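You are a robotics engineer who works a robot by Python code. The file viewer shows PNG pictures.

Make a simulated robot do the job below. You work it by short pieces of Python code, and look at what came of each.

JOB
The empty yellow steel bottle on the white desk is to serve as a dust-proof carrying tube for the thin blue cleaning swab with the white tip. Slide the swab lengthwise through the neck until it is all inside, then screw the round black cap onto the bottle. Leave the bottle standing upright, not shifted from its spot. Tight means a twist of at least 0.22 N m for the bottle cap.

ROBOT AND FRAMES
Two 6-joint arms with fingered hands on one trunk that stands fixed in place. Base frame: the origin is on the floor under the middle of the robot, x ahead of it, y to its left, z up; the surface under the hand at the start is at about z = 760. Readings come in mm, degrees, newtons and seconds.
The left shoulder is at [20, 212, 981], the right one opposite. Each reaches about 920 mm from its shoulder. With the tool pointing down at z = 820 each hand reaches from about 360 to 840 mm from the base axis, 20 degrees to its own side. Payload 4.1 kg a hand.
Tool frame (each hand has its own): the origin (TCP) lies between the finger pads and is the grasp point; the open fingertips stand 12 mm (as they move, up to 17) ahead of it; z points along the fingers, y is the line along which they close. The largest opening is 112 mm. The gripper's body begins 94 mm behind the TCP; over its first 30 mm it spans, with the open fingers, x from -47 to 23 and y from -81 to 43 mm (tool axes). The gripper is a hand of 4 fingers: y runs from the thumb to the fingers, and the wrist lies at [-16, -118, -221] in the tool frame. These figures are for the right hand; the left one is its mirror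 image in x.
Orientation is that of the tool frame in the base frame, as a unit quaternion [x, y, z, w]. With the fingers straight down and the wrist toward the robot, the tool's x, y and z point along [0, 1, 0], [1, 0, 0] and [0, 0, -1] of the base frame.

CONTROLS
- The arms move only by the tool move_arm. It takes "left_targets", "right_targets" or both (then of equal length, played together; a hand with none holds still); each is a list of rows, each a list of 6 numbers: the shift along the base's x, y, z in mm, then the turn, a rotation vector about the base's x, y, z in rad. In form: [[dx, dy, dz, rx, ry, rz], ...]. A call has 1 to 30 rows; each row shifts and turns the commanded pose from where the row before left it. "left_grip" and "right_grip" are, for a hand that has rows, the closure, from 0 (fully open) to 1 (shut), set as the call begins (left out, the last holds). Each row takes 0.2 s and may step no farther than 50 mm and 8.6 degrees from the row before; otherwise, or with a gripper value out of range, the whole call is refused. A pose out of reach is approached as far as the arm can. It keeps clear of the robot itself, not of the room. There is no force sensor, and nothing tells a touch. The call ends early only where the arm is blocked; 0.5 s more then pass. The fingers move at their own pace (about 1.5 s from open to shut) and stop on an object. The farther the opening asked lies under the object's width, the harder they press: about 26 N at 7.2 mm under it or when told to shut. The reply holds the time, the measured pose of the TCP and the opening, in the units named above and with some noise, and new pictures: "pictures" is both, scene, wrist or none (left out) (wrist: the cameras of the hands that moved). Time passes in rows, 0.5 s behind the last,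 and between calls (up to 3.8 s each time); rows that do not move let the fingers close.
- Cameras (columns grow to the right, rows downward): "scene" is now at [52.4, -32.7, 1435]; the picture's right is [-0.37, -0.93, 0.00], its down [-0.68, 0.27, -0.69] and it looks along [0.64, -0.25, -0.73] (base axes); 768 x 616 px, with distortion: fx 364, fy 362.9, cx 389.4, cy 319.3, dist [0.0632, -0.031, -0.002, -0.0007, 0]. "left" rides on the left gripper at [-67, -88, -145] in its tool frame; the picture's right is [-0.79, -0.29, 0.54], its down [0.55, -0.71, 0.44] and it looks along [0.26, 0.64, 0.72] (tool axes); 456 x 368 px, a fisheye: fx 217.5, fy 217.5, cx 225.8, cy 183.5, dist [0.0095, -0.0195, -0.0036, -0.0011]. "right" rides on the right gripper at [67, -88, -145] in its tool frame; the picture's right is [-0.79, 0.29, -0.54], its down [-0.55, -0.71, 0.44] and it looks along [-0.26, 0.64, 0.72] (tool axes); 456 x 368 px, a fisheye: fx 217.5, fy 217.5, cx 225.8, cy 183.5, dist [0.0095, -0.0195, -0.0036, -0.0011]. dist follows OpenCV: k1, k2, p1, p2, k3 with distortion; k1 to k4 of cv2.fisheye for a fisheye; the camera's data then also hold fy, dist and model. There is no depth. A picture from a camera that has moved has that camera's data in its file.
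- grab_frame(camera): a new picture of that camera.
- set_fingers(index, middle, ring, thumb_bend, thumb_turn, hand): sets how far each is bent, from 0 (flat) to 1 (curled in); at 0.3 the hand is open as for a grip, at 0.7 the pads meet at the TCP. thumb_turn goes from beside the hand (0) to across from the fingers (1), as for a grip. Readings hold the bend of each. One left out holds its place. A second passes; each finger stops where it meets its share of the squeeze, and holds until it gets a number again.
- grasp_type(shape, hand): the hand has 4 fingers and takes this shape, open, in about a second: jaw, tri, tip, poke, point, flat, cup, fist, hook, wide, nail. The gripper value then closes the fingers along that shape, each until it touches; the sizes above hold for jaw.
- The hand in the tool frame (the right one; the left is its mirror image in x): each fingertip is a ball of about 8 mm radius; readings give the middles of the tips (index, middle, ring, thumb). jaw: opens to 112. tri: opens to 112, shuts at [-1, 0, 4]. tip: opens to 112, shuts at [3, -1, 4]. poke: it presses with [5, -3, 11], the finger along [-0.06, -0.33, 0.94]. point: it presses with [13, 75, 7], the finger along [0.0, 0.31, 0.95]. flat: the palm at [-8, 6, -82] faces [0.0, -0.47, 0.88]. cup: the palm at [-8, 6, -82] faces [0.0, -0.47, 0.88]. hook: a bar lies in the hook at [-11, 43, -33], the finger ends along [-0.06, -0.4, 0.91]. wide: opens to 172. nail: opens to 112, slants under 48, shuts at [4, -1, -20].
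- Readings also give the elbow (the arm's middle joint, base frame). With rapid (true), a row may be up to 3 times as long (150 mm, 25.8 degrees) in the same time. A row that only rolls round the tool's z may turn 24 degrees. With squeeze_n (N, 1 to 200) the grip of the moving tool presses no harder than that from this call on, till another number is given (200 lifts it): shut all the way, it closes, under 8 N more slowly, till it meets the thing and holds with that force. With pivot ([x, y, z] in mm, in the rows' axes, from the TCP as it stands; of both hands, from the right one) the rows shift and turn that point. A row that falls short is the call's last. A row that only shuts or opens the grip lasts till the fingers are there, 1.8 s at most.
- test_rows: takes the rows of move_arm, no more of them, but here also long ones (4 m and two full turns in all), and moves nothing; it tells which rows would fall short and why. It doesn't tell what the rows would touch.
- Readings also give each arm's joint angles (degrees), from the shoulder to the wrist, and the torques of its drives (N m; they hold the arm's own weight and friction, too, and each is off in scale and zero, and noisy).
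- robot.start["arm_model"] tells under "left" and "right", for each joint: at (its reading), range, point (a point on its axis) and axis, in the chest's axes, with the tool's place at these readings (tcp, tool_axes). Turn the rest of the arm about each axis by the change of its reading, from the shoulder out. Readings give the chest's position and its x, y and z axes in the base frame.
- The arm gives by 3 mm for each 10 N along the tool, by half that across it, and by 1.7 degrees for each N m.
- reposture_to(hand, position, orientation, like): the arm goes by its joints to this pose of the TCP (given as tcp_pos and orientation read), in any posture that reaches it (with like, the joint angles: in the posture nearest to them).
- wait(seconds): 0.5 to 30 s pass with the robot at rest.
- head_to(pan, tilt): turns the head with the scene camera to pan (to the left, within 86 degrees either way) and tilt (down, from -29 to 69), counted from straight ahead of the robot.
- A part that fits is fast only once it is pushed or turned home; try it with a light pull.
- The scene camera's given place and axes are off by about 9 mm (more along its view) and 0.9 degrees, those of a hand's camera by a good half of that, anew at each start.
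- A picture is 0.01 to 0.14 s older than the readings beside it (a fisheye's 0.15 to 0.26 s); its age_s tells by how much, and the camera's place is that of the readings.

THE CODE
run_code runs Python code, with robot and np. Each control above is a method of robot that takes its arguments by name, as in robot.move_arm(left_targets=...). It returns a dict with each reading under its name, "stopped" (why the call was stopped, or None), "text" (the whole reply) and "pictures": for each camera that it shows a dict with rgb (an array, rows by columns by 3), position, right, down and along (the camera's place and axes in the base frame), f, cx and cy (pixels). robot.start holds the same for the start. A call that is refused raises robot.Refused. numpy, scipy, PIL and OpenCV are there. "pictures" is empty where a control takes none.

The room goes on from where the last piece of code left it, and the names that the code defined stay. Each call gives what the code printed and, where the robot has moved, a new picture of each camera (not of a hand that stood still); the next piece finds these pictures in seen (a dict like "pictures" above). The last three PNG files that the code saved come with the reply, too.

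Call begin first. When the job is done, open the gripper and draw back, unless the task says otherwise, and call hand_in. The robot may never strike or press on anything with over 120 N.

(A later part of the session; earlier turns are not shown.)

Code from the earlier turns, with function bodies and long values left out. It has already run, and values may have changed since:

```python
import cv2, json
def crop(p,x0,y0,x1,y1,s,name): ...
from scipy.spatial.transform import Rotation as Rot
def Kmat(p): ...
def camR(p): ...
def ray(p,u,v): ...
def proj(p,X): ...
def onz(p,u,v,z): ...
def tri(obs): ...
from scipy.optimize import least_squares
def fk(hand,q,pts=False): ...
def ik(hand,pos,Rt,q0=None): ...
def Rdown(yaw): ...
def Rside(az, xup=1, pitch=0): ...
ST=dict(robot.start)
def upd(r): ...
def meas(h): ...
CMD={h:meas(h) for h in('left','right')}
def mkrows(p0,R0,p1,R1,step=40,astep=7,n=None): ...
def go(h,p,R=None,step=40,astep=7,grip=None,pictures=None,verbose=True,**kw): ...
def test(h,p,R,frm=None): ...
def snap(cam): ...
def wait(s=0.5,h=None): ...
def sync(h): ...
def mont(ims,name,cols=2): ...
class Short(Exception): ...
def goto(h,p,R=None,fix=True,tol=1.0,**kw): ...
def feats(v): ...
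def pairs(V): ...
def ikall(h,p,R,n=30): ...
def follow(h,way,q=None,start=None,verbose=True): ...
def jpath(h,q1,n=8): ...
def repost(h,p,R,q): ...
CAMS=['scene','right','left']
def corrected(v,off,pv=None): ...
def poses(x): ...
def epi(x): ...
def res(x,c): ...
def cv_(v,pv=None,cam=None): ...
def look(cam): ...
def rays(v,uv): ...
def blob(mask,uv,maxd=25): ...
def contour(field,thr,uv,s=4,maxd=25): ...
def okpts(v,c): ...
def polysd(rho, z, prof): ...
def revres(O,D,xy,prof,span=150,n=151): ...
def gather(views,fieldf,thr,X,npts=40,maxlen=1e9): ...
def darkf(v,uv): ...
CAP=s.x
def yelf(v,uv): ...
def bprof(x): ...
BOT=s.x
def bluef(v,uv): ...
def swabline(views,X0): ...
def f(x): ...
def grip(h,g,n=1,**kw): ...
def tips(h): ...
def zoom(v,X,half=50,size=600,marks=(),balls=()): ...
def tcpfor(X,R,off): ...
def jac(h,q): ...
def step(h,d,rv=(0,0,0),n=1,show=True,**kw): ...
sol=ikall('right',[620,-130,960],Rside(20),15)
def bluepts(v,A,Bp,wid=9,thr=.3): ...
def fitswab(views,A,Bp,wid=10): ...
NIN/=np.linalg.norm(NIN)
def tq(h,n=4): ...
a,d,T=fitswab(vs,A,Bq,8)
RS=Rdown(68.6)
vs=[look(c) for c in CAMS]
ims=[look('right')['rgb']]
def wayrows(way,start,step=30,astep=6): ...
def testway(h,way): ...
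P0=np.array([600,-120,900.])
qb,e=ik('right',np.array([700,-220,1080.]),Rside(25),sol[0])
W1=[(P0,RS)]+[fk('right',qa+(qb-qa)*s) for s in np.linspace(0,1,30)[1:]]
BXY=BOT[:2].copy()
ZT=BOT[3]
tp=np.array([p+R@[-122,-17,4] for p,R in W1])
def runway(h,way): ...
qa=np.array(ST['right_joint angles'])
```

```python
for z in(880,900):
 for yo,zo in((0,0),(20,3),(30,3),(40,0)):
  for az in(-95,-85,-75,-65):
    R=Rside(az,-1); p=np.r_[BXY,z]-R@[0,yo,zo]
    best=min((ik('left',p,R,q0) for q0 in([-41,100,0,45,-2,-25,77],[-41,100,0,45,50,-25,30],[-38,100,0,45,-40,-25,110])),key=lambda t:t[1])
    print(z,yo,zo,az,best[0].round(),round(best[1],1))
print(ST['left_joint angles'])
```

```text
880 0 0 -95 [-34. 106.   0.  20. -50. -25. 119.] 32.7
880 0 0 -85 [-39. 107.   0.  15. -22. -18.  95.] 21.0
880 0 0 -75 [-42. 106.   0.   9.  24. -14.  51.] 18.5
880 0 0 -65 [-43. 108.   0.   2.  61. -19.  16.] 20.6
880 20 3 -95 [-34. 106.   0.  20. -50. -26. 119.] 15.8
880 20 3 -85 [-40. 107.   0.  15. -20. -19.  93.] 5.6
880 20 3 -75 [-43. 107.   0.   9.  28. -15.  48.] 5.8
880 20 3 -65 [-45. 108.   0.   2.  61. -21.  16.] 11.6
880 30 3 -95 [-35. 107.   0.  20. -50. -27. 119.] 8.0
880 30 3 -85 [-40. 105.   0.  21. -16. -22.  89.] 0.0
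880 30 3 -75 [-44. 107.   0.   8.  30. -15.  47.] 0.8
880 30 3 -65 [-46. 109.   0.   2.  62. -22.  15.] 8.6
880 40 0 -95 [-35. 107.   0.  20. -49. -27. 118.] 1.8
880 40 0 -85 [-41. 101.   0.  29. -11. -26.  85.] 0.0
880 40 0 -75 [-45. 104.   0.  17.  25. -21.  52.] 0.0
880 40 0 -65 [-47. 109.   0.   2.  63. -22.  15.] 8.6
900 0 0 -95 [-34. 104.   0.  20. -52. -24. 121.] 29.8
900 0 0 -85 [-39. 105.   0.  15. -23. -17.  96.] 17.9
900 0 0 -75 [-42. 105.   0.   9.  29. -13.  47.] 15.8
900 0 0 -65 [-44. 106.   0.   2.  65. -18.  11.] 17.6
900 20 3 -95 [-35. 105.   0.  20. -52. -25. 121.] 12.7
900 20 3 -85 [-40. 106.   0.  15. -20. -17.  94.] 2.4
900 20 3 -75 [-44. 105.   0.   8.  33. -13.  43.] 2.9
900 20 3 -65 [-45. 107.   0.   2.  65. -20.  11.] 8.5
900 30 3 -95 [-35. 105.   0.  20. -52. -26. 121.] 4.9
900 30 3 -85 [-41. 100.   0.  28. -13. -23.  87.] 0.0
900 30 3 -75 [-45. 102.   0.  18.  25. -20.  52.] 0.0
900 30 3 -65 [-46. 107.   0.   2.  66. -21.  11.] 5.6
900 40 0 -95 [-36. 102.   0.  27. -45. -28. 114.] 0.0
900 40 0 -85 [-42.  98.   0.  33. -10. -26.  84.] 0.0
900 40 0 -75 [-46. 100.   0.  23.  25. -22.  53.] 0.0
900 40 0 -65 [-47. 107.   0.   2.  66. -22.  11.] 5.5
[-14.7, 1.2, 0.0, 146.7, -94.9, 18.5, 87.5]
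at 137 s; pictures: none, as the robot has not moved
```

```python
for z in(890,):
 for yo,zo in((0,0),(15,3),(25,3)):
  for az in(-40,-30,-20,-10,0):
    R=Rside(az,1); p=np.r_[BXY,z]-R@[0,yo,zo]
    ss=[ik('left',p,R,q0) for q0 in([-36,99,0,40,-56,-34,-58],[-42,97,0,45,0,-29,-110],[-40,105,0,20,120,30,120])]
    print(z,yo,zo,az,[(q.round(),round(e,1)) for q,e in ss if e<3][:2], round(min(e for q,e in ss),1))
```

```text
890 0 0 -40 [] 27.1
890 0 0 -30 [] 10.5
890 0 0 -20 [] 4.0
890 0 0 -10 [] 11.1
890 0 0 0 [] 23.6
890 15 3 -40 [] 25.8
890 15 3 -30 [] 5.8
890 15 3 -20 [(array([-41.,  99.,   0.,  31., -33., -26., -75.]), 0.0), (array([-41.,  99.,   0.,  31., -33., -26., -75.]), 0.0)] 0.0
890 15 3 -10 [(array([ -46.,  104.,    0.,   13.,    4.,  -13., -107.]), 0.0), (array([ -46.,  104.,    0.,   13.,    4.,  -13., -107.]), 0.0)] 0.0
890 15 3 0 [] 11.0
890 25 3 -40 [] 26.8
890 25 3 -30 [] 4.7
890 25 3 -20 [(array([-40.,  96.,   0.,  35., -32., -28., -77.]), 0.0), (array([-40.,  96.,   0.,  35., -32., -28., -77.]), 0.0)] 0.0
890 25 3 -10 [(array([ -45.,   98.,    0.,   28.,    0.,  -22., -104.]), 0.0), (array([ -45.,   98.,    0.,   28.,    0.,  -22., -104.]), 0.0)] 0.0
890 25 3 0 [] 4.0
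at 137 s; pictures: none, as the robot has not moved
```

```python
RI=Rside(20)
follow('right',[([700,-240,1175],RI),([691,-412,1175],RI),([691,-412,1050],RI)])
goto('right',[700,-240,1175],RI,step=20,fix=False)
goto('right',[BXY[0],BXY[1],1175],RI,step=20,fix=False)
RL=Rside(-85,-1); PL=np.array([620,-190,930.])
sl=ikall('left',PL,RL,15); print([q.round() for q in sl])
for q in sl: jpath('left',q); print()
```

```text
[ 700 -240 1175] [-15.  27.   0.  95.  44. -47.  34.] worst 0.0
[ 691 -412 1175] [  5.  21.   0.  94.  21. -34.  52.] worst 0.0
[ 691 -412 1050] [ 10.  32.   0. 105.   8. -54.  66.] worst 0.0
right at [ 698.8 -240.4 1173.6] err [-1.2 -0.4 -1.4] ang [-0.09  0.07 -0.05] w 2.7 q [-14.8, 26.5, 0.0, 95.3, 43.6, -47.8, 34.6]
right at [ 692.9 -409.8 1177.6] err [2.1 2.  2.6] ang [-0.13 -0.19  0.04] w 2.7 q [4.4, 21.6, 0.0, 93.7, 21.2, -33.1, 51.4]
[array([-25.,  65.,   0., 100., -23., -61.,  82.]), array([-13.,  66.,   0.,  85., 138.,  52., -84.])]
[399. 167. 960.] [-0. -0. -1.] wrist [ 286.  205. 1182.] elbow [  63.  329. 1334.]
[423.  96. 948.] [-0.11 -0.23 -0.97] wrist [ 336.  188. 1165.] elbow [ 118.  308. 1329.]
[450.  25. 945.] [-0.19 -0.45 -0.87] wrist [ 380.  166. 1140.] elbow [ 170.  283. 1316.]
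[481. -42. 946.] [-0.22 -0.65 -0.73] wrist [ 418.  140. 1107.] elbow [ 217.  253. 1296.]
[516. -99. 949.] [-0.21 -0.81 -0.55] wrist [ 448.  112. 1067.] elbow [ 259.  220. 1269.]
[ 553. -144.  950.] [-0.15 -0.92 -0.36] wrist [ 469.   82. 1021.] elbow [ 293.  185. 1235.]
[ 589. -175.  944.] [-0.05 -0.98 -0.18] wrist [481.  51. 969.] elbow [ 320.  148. 1195.]
[ 620. -190.  930.] [ 0.09 -1.    0.  ] wrist [483.  20. 914.] elbow [ 338.  112. 1151.]

[399. 167. 960.] [-0. -0. -1.] wrist [ 286.  205. 1182.] elbow [  63.  329. 1334.]
[408. 189. 916.] [-0.23 -0.02 -0.97] wrist [ 345.  220. 1158.] elbow [ 120.  311. 1328.]
[385. 168. 873.] [-0.47 -0.14 -0.87] wrist [ 384.  224. 1118.] elbow [ 175.  291. 1312.]
[358.  99. 850.] [-0.63 -0.33 -0.7 ] wrist [ 406.  210. 1070.] elbow [ 225.  269. 1288.]
[358.  -1. 855.] [-0.67 -0.56 -0.49] wrist [ 419.  176. 1023.] elbow [ 271.  246. 1256.]
[ 404. -103.  883.] [-0.57 -0.77 -0.28] wrist [432. 127. 981.] elbow [ 310.  223. 1217.]
[ 498. -175.  916.] [-0.31 -0.94 -0.11] wrist [453.  71. 945.] elbow [ 342.  199. 1171.]
[ 620. -190.  930.] [ 0.09 -1.   -0.  ] wrist [483.  20. 914.] elbow [ 365.  176. 1120.]
at 141 s; pictures: scene, right
```

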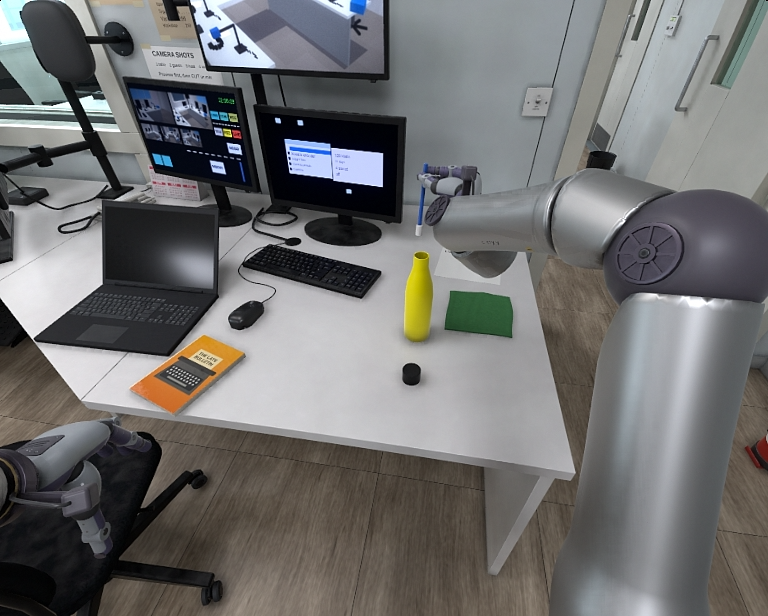

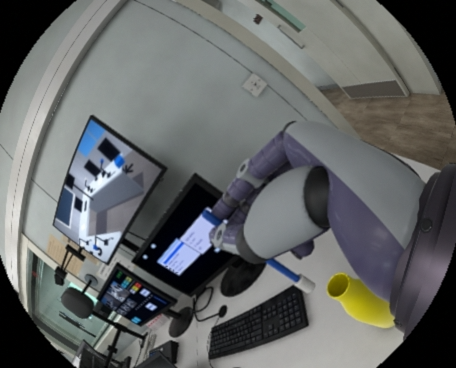

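```python
print(ST['right_fingertips'])
PL=np.array([650,-170,960.]); RL=Rside(-85,-1)
qb,e=ik('left',PL,RL,sl[0]); qa=np.array(ST['left_joint angles']); print(qb,e)
runway('left',[fk('left',qa+(qb-qa)*s) for s in np.linspace(0,1,25)[1:]])
wait(.5); print(ST['right_fingertips'],ST['right_grip_width'])
vs=[look(c) for c in CAMS]
p,R=meas('right')
a,d,T=fitswab(vs,p+R@[20,0,3],p+R@[-100,-14,3],10); print(a,d,(a-p)@R,d@R)
th=np.linspace(0,2*np.pi,13)[:-1]
def ring(xy,z,r): return [np.array([xy[0]+r*np.cos(t),xy[1]+r*np.sin(t),z]) for t in th]
mont([zoom(v,[*BXY,1080],75,600,[a+t*d for t in range(0,141,20)]+ring(BXY,ZT,17)) for v in vs],'a.png',3)
```

```text
[[7.7, 9.4, 5.2], [-10.9, 8.3, 4.6], [-27.7, -24.3, -62.8], [1.3, -10.1, 3.5]]
[-22.938  62.154   0.     95.846 -27.694 -55.313  86.644] 1.0094826637135849e-13
Traceback (most recent call last):
  File "code44", line 5, in <module>
    runway('left',[fk('left',qa+(qb-qa)*s) for s in np.linspace(0,1,25)[1:]])
    ~~~~~~^^^^^^^^^^^^^^^^^^^^^^^^^^^^^^^^^^^^^^^^^^^^^^^^^^^^^^^^^^^^^^^^^^^
  File "code40", line 11, in runway
    if 'every row' not in t: raise Short(t)
                             ^^^^^^^^^^^^^^
Short: left hand would fall short: row 6 (row 6: the arm can't take that pose from this posture; short by 5.0 mm and 1.0 degrees; another posture of the arm reaches the last pose)
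left fingertips at the last pose, as now bent (base frame): [[714.0, -166.0, 969.0], [715.0, -166.0, 946.0], [714.0, -162.0, 923.0], [587.0, -176.0, 958.0]]
at 141 s; pictures: scene
```

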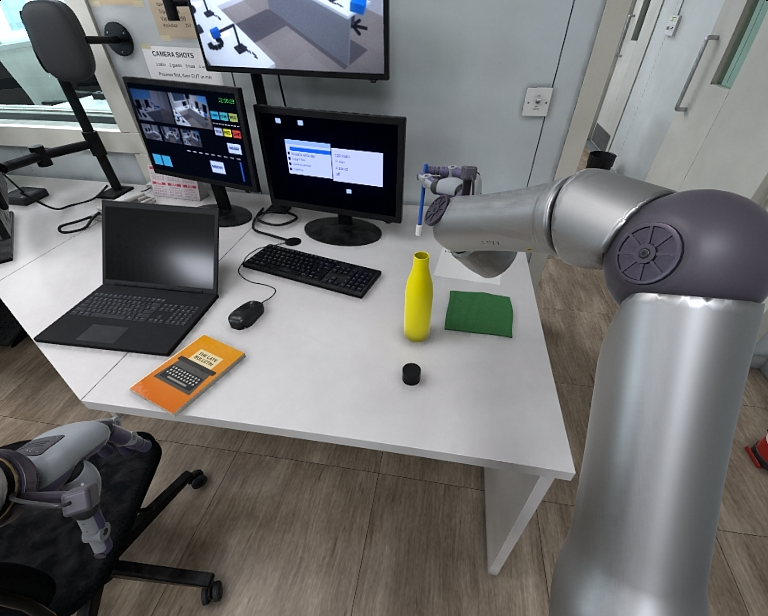

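```python
try: repost('left',PL,RL,qb)
except robot.Refused as ex:
    print(ex)
    for n in(14,16,18,20,22,26,28):
        try: runway('left',[fk('left',qa+(qb-qa)*s) for s in np.linspace(0,1,n)[1:]]); break
        except (Short,AssertionError) as e2: print(n,str(e2)[:100])
wait(.5); print(ST['right_fingertips'],ST['right_grip_width'],ST['left_tcp_pos'])
vs=[look(c) for c in CAMS]
p,R=meas('right')
a,d,T=fitswab(vs,p+R@[20,0,3],p+R@[-100,-14,3],10); print(a,d,(a-p)@R,d@R)
th=np.linspace(0,2*np.pi,13)[:-1]
def ring(xy,z,r): return [np.array([xy[0]+r*np.cos(t),xy[1]+r*np.sin(t),z]) for t in th]
mont([zoom(v,[*BXY,1080],75,600,[a+t*d for t in range(0,141,20)]+ring(BXY,ZT,17)) for v in vs],'a.png',3)
```

```text
left at [650.2, -169.4, 960.2] [-23.0, 62.1, 0.0, 95.9, -27.6, -55.2, 86.9]
[[7.2, 9.5, 3.5], [-10.7, 7.1, 4.7], [-27.7, -24.3, -62.8], [1.3, -10.1, 3.5]] 3.0 [650.3, -168.9, 959.9]
res [-1.6 -1.2  0.6 -1.7 -1.3  0.6] extent [(np.float64(-3.4), np.float64(116.3)), (np.float64(1.5), np.float64(128.3)), (np.float64(-9.3), np.float64(109.1))]
[ 700.99  -413.209 1196.836] [-0.088  0.1   -0.991] [19.312  5.894  6.723] [-0.991 -0.127 -0.049]
at 144 s; pictures: scene, left, a.png
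```

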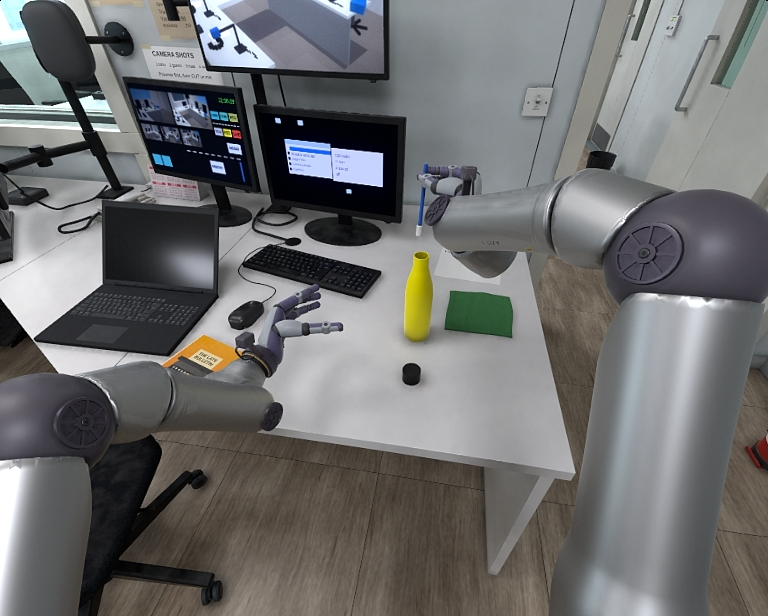

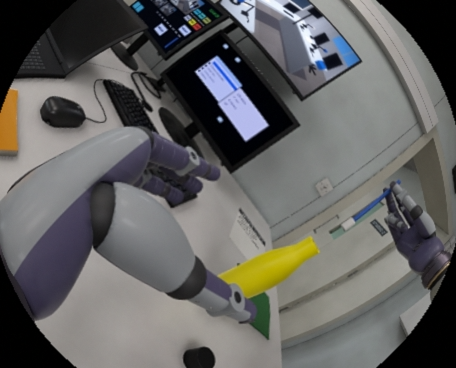

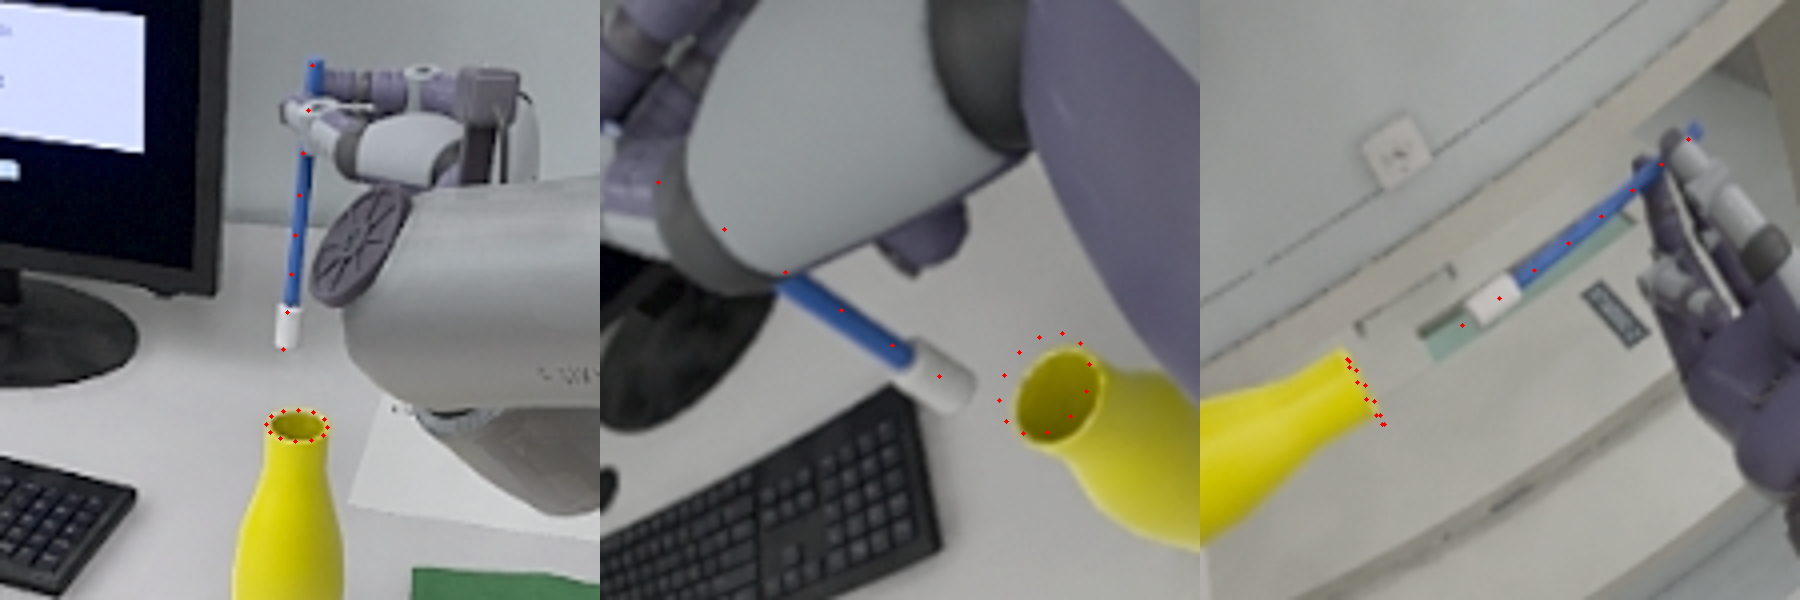

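```python
p,R=meas('right'); tip_t=(a+136*d-p)@R; d_t=d@R
ax=np.cross(d,[0,0,-1]); RI=Rot.from_rotvec(ax/np.linalg.norm(ax)*np.arcsin(np.linalg.norm(ax))).as_matrix()@R
goto('right',np.r_[BXY,ZT+22]-RI@tip_t,RI,step=8,astep=2); wait(.5,'right')
def botfit(views,x0=None):
    O,D,ID=gather(views,yelf,.36,[*BXY,960],npts=120)
    # keep only points near the neck/shoulder outline
    r0=revres(O,D,BXY,bprof(BOT)); tc=((np.r_[BXY,900]-O)[:,:2]*D[:,:2]).sum(1)/(D[:,:2]**2).sum(1); zz=O[:,2]+tc*D[:,2]
    k=(np.abs(r0)<9)&(zz>930); return O[k],D[k],ID[k]
def relcheck():
    vs=[look(c) for c in CAMS]; p,R=meas('right'); tipw=p+R@tip_t; dw=R@d_t; out=[]
    O,D,ID=botfit(vs); Nn=[];bb=[]
    for i,v in enumerate(vs):
        k=ID==i; los=np.r_[BXY,ZT]-v['position']; lat=np.cross(los,[0,0,1]); lat/=np.linalg.norm(lat); up=np.cross(lat,los); up/=np.linalg.norm(up)
        s=least_squares(lambda x:revres(O[k]-x[0]*lat-x[1]*up,D[k],BXY,bprof(BOT)),[0,0],loss='soft_l1',f_scale=.4)
        P,w=bluepts(v,tipw-110*dw,tipw-25*dw,12 if v['cam']=='right' else 7); Dd=rays(v,P); n=np.linalg.svd(Dd*np.sqrt(w)[:,None],full_matrices=False)[2][2]
        off=lambda X:-((X-v['position'])@n)/(lat@n)   # lateral shift from X to the swab plane
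        o1=off(np.r_[BXY,tipw[2]+25])-s.x[0]; o2=off(np.r_[BXY,tipw[2]+85])-s.x[0]
        print(v['cam'],'bottle shift',s.x.round(1),'swab lateral at +25,+85:',round(o1,1),round(o2,1)); Nn.append(lat[:2]); bb.append([o1,o2])
    X=np.linalg.lstsq(np.array(Nn),np.array(bb),rcond=None)[0].T; print('offset +25',X[0],'+85',X[1],'tip',X[0]-(X[1]-X[0])*25/60)
    mont([zoom(v,[*BXY,1040],60,600,ring(BXY,ZT,17)) for v in vs],'a.png',3); return X
X=relcheck()
```

```text
right at [ 686.9 -410.6 1143.1] err [ 2.7 -0.  -2. ] ang [-0.25 -0.13  0.05] w 3.0 q [7.2, 25.5, 0.0, 102.5, 8.1, -50.4, 59.4]
right now [ 687.  -410.3 1143.1] err [ 2.8  0.3 -2. ] ang [-0.25 -0.13  0.05] w 3.0 tq [-7.45, -11.38, -0.66, -6.75, -1.3, -1.73, -0.11]
scene bottle shift [-3.4 -4.7] swab lateral at +25,+85: 4.4 3.9
right bottle shift [-1.7 -6.8] swab lateral at +25,+85: -0.2 -0.2
left bottle shift [-6.1  1. ] swab lateral at +25,+85: 3.4 3.2
offset +25 [-4.127 -0.42 ] +85 [-3.908 -0.278] tip [-4.218 -0.479]
at 146 s; pictures: scene, right, a.png
```

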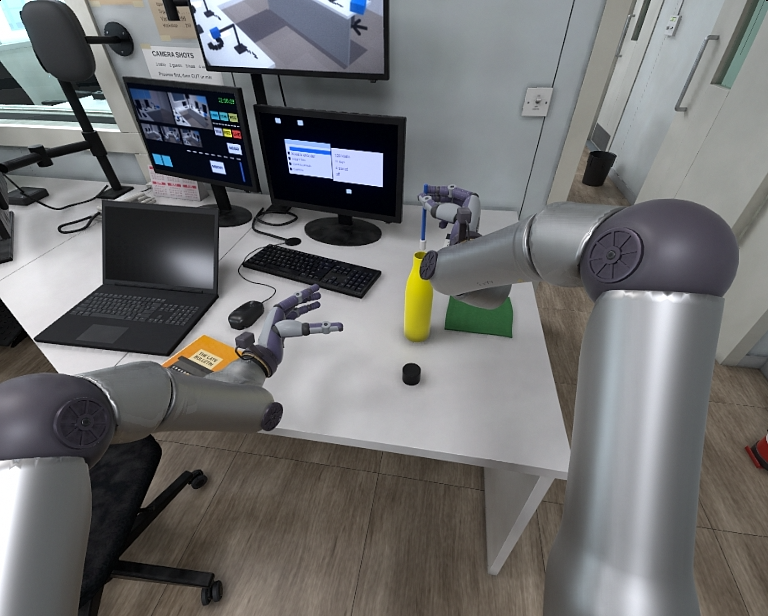

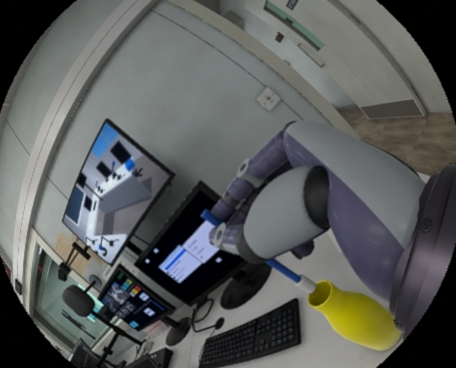

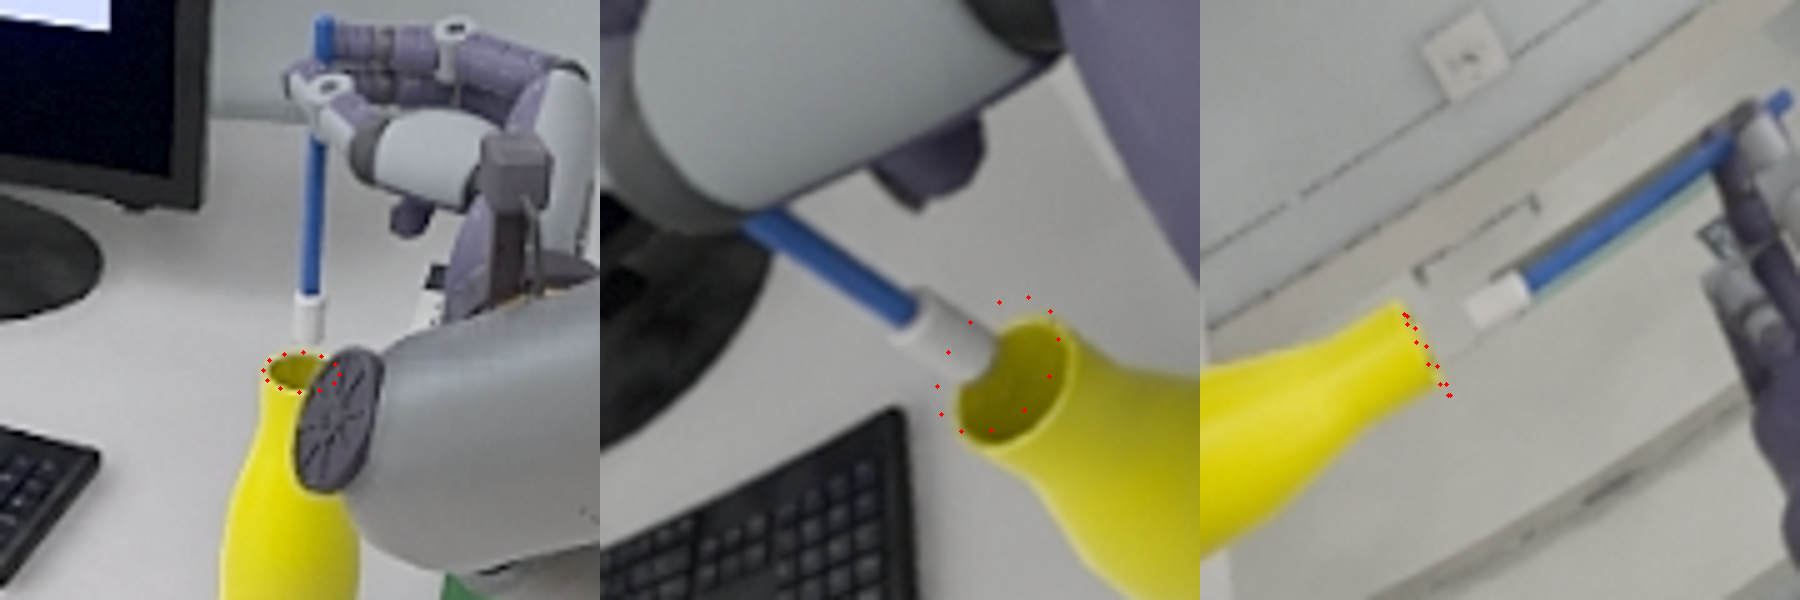

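```python
sync('right'); step('right',[3,0,-5],n=2); step('right',[0,0,-40],n=8); wait(.5,'right')
vs=[look(c) for c in CAMS]; mont([zoom(v,[*BXY,1030],60,600) for v in vs],'a.png',3)
```

```text
[688.2, -408.2, 1137.8] cmd [ 690.  -410.3 1138.1] tq [-8.01, -11.36, -0.66, -6.95, -1.27, -1.86, -0.11] w 3.0 [[7.2, 9.5, 3.5], [1.3, -10.1, 3.5]]
[687.7, -411.1, 1098.1] cmd [ 690.  -410.3 1098.1] tq [-7.58, -12.23, -0.7, -6.13, -1.32, -1.91, -0.06] w 3.0 [[7.2, 9.5, 3.5], [1.3, -10.1, 3.5]]
right now [ 687.6 -411.  1098.2] err [-2.4 -0.7  0.1] ang [0. 0. 0.] w 3.0 tq [-8.16, -12.06, -0.7, -6.34, -1.22, -1.77, -0.13]
at 149 s; pictures: scene, right, a.png
```

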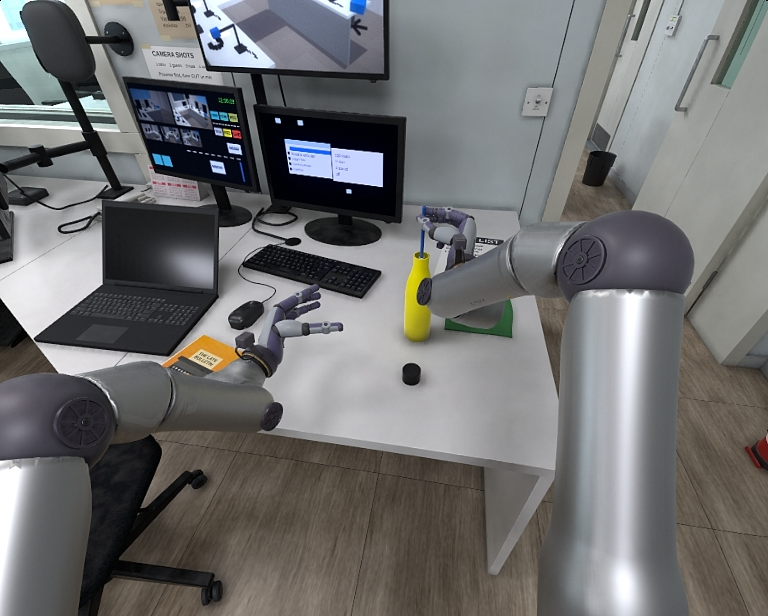

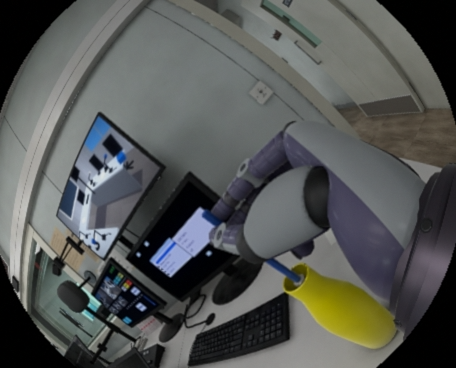

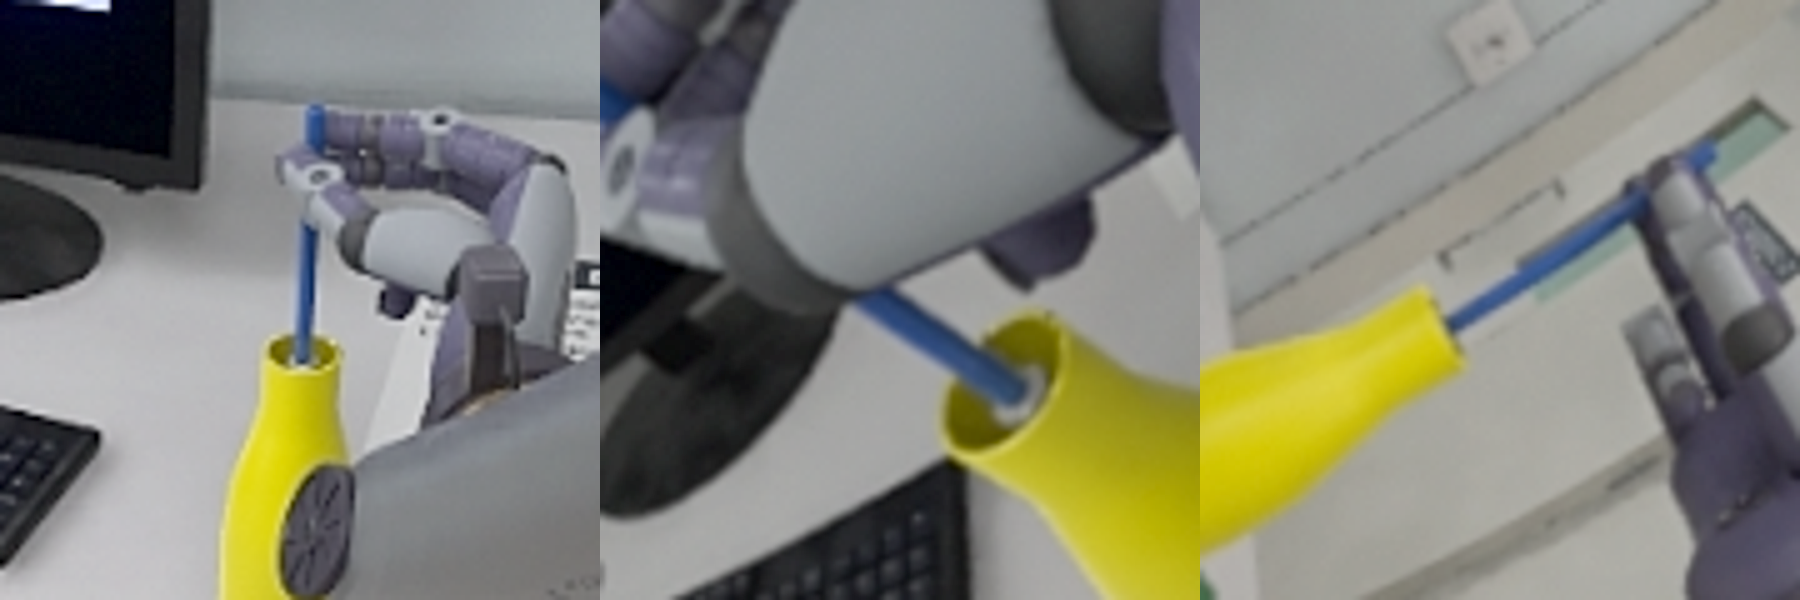

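```python
step('right',[1,0,-48],n=8); wait(.5,'right')
vs=[look(c) for c in CAMS]; mont([zoom(v,[*BXY,1020],50,600) for v in vs],'a.png',3)
```

```text
[691.8, -409.4, 1048.6] cmd [ 691.  -410.3 1050.1] tq [-8.62, -12.15, -0.65, -5.55, -1.18, -1.91, -0.1] w 4.2 [[7.2, 9.5, 3.5], [-0.1, -11.2, 3.1]]
right now [ 691.8 -409.  1048.7] err [ 0.8  1.3 -1.4] ang [0. 0. 0.] w 4.2 tq [-8.4, -12.89, -0.75, -5.76, -1.15, -1.81, -0.08]
at 152 s; pictures: scene, right, a.png
```

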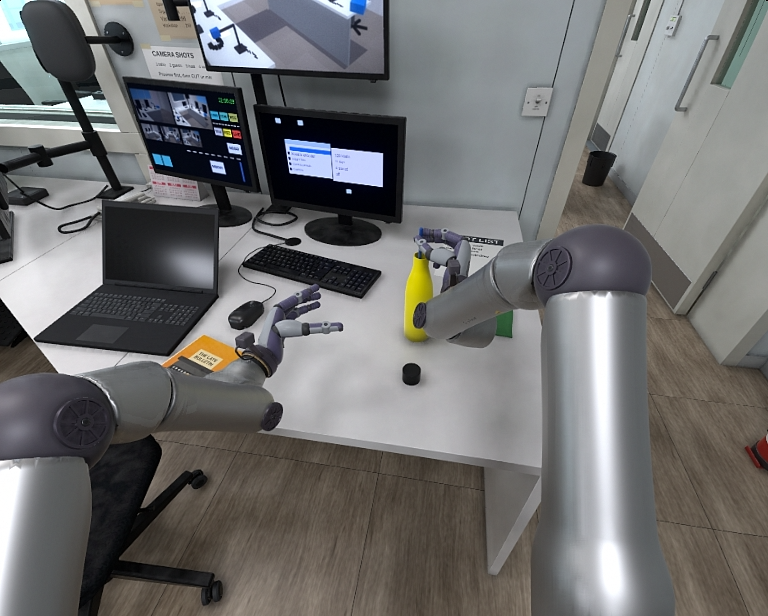

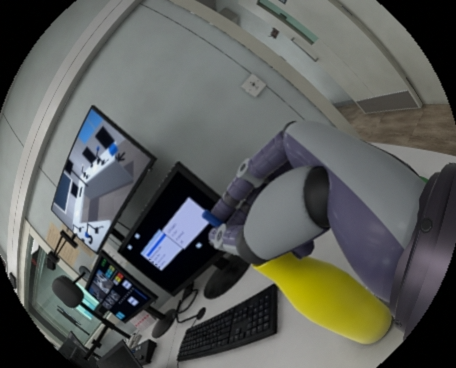

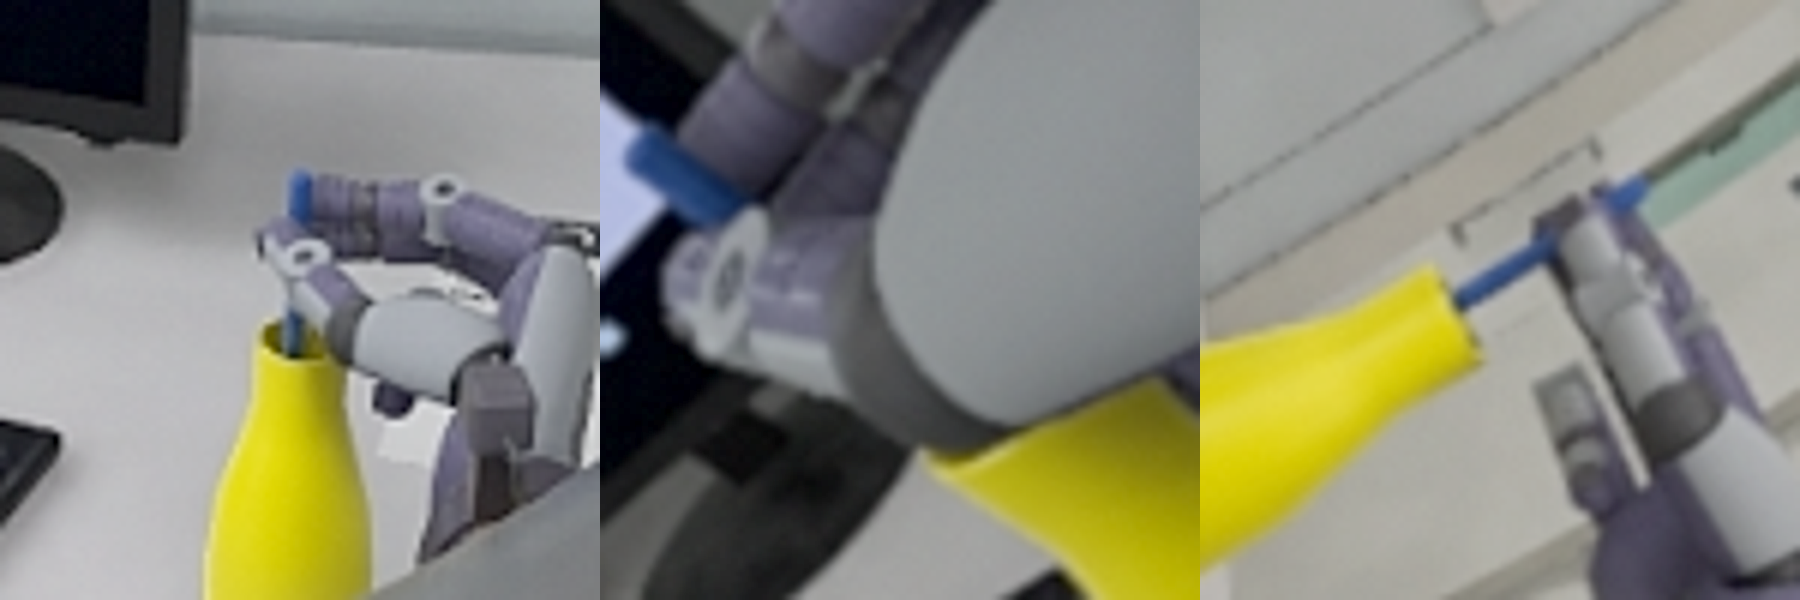

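```python
grip('right',.86); wait(1.0,'right')
vs=[look(c) for c in CAMS]; mont([zoom(v,[*BXY,1020],50,600) for v in vs],'a.png',3)
```

```text
0.86 14.7 [[6.4, 15.3, 4.3], [-11.9, 15.1, 4.2], [-26.8, -22.4, -46.2], [0.1, -16.1, 3.8]] [0.65, 0.64, 0.94, 0.65, 1.0]
right now [ 691.8 -409.1 1048.8] err [ 0.8  1.2 -1.3] ang [0. 0. 0.] w 15.3 tq [-8.23, -12.49, -0.88, -5.71, -1.11, -1.82, -0.13]
at 155 s; pictures: scene, right, a.png
```

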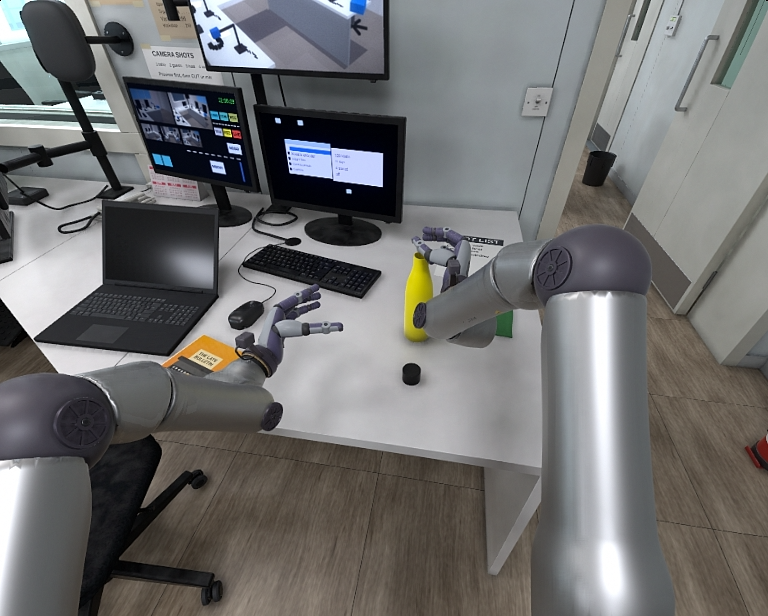

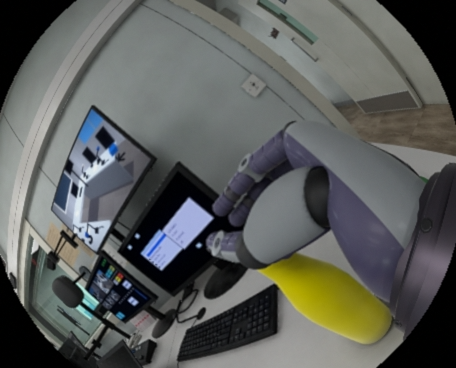

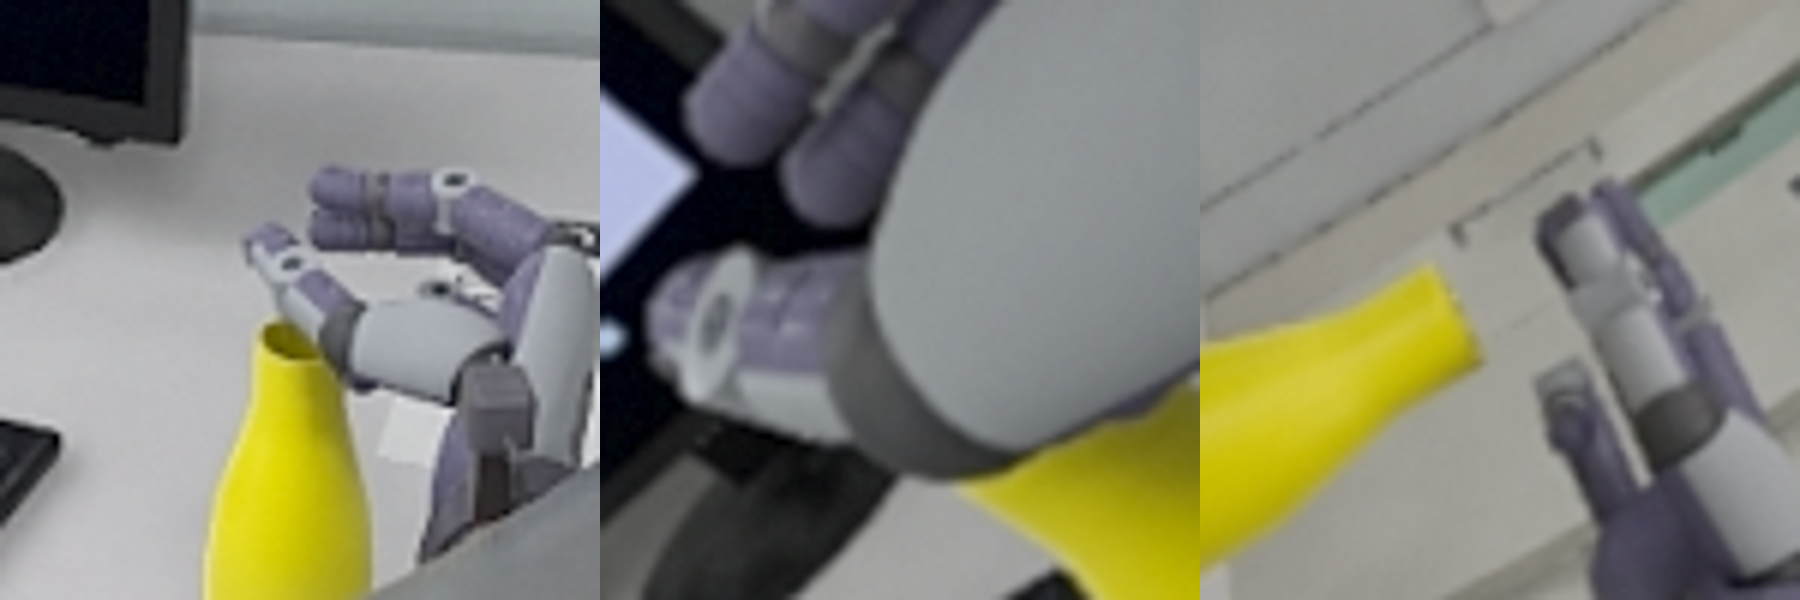

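```python
goto('right',[680,-415,1150],step=20,fix=False)
goto('right',[640,-430,1180],step=20,fix=False)
CXY=CAP[:2].copy()
for yaw in(-40,-20,0,20,40):
    print(yaw,[q.round() for q in ikall('right',[*CXY,783],Rdown(yaw),12)])
PB=np.array([600,-400,1100.]); RB=Rdown(10); qb,e=ik('right',PB,RB,[2,20,0,70,-10,50,0]); print(qb,e); jpath('right',qb)
for yaw in range(30,-91,-10):
    q,e=ik('right',np.r_[BXY,1012],Rdown(yaw),[2,37,0,64,-39,45,32]); print(yaw,q.round(),round(e,1))
```

```text
right at [ 675.8 -416.8 1150.9] err [-4.2 -1.8  0.9] ang [-0.03  0.16 -0.01] w 15.3 q [7.7, 23.6, 0.0, 103.8, 7.6, -49.7, 59.8]
right at [ 640.2 -429.5 1179.2] err [ 0.2  0.5 -0.8] ang [-0.1   0.14 -0.09] w 15.3 q [8.7, 16.6, 0.0, 108.0, 6.6, -47.0, 60.4]
-40 [array([  10.,   38.,    0.,  122., -120.,   39.,  138.]), array([  7.,  40.,   0.,  97.,  94., -36., -80.])]
-20 [array([  17.,   36.,    0.,  121., -142.,   26.,  134.]), array([ 11.,  37.,   0.,  99.,  92., -20., -98.])]
0 [array([  22.,   36.,    0.,  101.,  135.,   -3., -165.])]
20 [array([ 13.,  37.,   0., 100.,  17.,   9., -55.]), array([ 14.,  36.,   0., 113., -45.,  -5.,   5.])]
40 [array([ 16.,  40.,   0.,  88.,  26.,  29., -81.]), array([  27.,   38.,    0.,  105., -128.,  -21.,   62.])]
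[  4.006  26.539   0.     56.434  -8.909  59.811 -18.717] 7.607435144892582e-12
[ 641. -430. 1181.] [0.94 0.34 0.05] wrist [ 395. -397. 1138.] elbow [ 159. -351. 1299.]
[ 670. -410. 1163.] [ 0.89  0.42 -0.19] wrist [ 419. -405. 1162.] elbow [ 168. -349. 1296.]
[ 686. -393. 1145.] [ 0.79  0.45 -0.42] wrist [ 439. -412. 1187.] elbow [ 177. -347. 1292.]
[ 689. -382. 1128.] [ 0.65  0.43 -0.62] wrist [ 456. -418. 1213.] elbow [ 185. -345. 1289.]
[ 681. -377. 1113.] [ 0.49  0.37 -0.79] wrist [ 469. -424. 1240.] elbow [ 194. -343. 1285.]
[ 662. -380. 1103.] [ 0.32  0.27 -0.91] wrist [ 478. -429. 1267.] elbow [ 202. -340. 1282.]
[ 635. -388. 1098.] [ 0.15  0.14 -0.98] wrist [ 484. -433. 1295.] elbow [ 210. -337. 1278.]
[ 600. -400. 1100.] [ 0. -0. -1.] wrist [ 486. -437. 1321.] elbow [ 218. -334. 1274.]
30 [ 10.  55.   0.  12.   6.  80. -45.] 20.6
20 [  9.  55.   0.  13.   0.  76. -35.] 7.5
10 [  7.  49.   0.  29.  -6.  64. -23.] 0.0
0 [  6.  44.   0.  43. -15.  54.  -8.] 0.0
-10 [  4.  41.   0.  52. -26.  49.   9.] 0.0
-20 [  3.  41.   0.  57. -36.  48.  27.] 0.0
-30 [  1.  41.   0.  59. -45.  51.  42.] 0.0
-40 [  0.  43.   0.  57. -50.  56.  55.] 0.0
-50 [ -1.  45.   0.  53. -53.  63.  64.] 0.0
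-60 [ -2.  50.   0.  45. -55.  71.  71.] 0.0
-70 [ -3.  61.   0.  23. -55.  84.  70.] 1.6
-80 [ -4.  62.   0.  23. -57.  88.  80.] 14.1
-90 [ -4.  62.   0.  23. -58.  93.  89.] 28.1
at 157 s; pictures: scene, right
```

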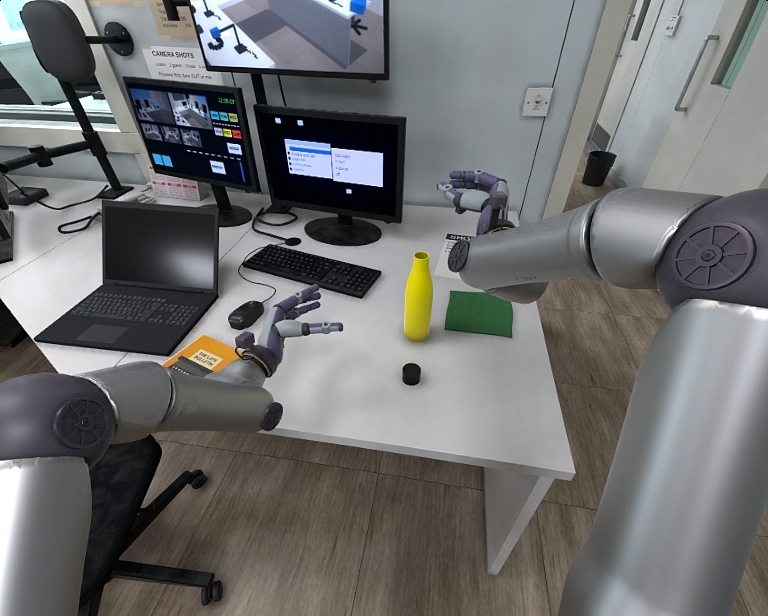

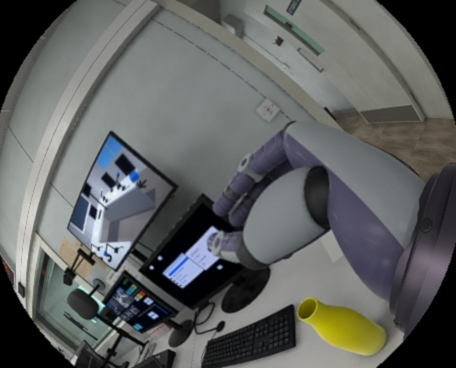

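```python
PB=np.array([560,-370,1125.]); RB=Rdown(20); qb,e=ik('right',PB,RB,[2,20,0,70,-10,50,0]); print(qb,e)
try: repost('right',PB,RB,qb)
except robot.Refused as ex:
    print(ex); qa=np.array(ST['right_joint angles']); runway('right',[fk('right',qa+(qb-qa)*s) for s in np.linspace(0,1,25)[1:]])
grip('right',.35,squeeze_n=200)
RC=Rdown(38)
follow('right',[([*CXY,1000],RC),([*CXY,830],RC),([*CXY,783],RC)])
goto('right',[*CXY,1000],RC,fix=False)
goto('right',[*CXY,830],RC,step=25); wait(.5,'right')
def capfit(views,x0):
    O,D,ID=gather(views,darkf,.5,[x0[0],x0[1],(x0[2]+x0[3])/2],maxlen=1e9); return O,D,ID
vs=[look(c) for c in CAMS]; print(ST['right_fingertips'])
mont([zoom(v,[*CXY,800],70,600,ring(CXY,CAP[3],21.2)+ring(CXY,CAP[2],21.2),tips('right')[[0,1,3]]) for v in vs],'a.png',3)
```

```text
[  1.772  20.547   0.     61.167  -4.03   63.666 -27.348] 2.8312207482687125e-13
right at [559.1, -368.8, 1123.4] [1.7, 20.6, 0.0, 61.0, -4.1, 63.8, -27.6]
0.35 72.6 [[10.0, 43.8, 4.8], [-11.5, 43.8, 5.2], [-27.0, -22.5, -44.8], [0.6, -44.2, 2.8]] [0.44, 0.44, 0.94, 0.44, 1.0]
[ 560. -332. 1000.] [  6.  24.   0.  77.   9.  51. -53.] worst 0.0
[ 560. -332.  830.] [ 13.  35.   0.  89.  21.  31. -72.] worst 0.0
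[ 560. -332.  783.] [ 16.  40.   0.  89.  26.  27. -80.] worst 0.0
right at [ 562.  -330.7  999.8] err [ 2.1  1.4 -0.2] ang [ 0.    0.   -0.05] w 72.6 q [5.9, 24.4, 0.0, 76.7, 9.1, 51.4, -53.1]
right at [ 558.4 -331.4  831.6] err [-1.5  0.7  1.6] ang [ 0.    0.   -0.21] w 72.6 q [13.5, 34.8, 0.0, 89.4, 21.1, 30.5, -72.4]
right now [ 558.5 -331.4  831.9] err [-1.4  0.7  1.9] ang [-0.05 -0.1  -0.21] w 72.6 tq [-8.17, -12.57, -0.75, -5.78, -0.1, -0.24, 0.0]
[[10.0, 43.8, 4.8], [-11.5, 43.8, 5.2], [-27.0, -22.5, -44.8], [0.6, -44.2, 2.8]]
at 165 s; pictures: scene, right, a.png
```

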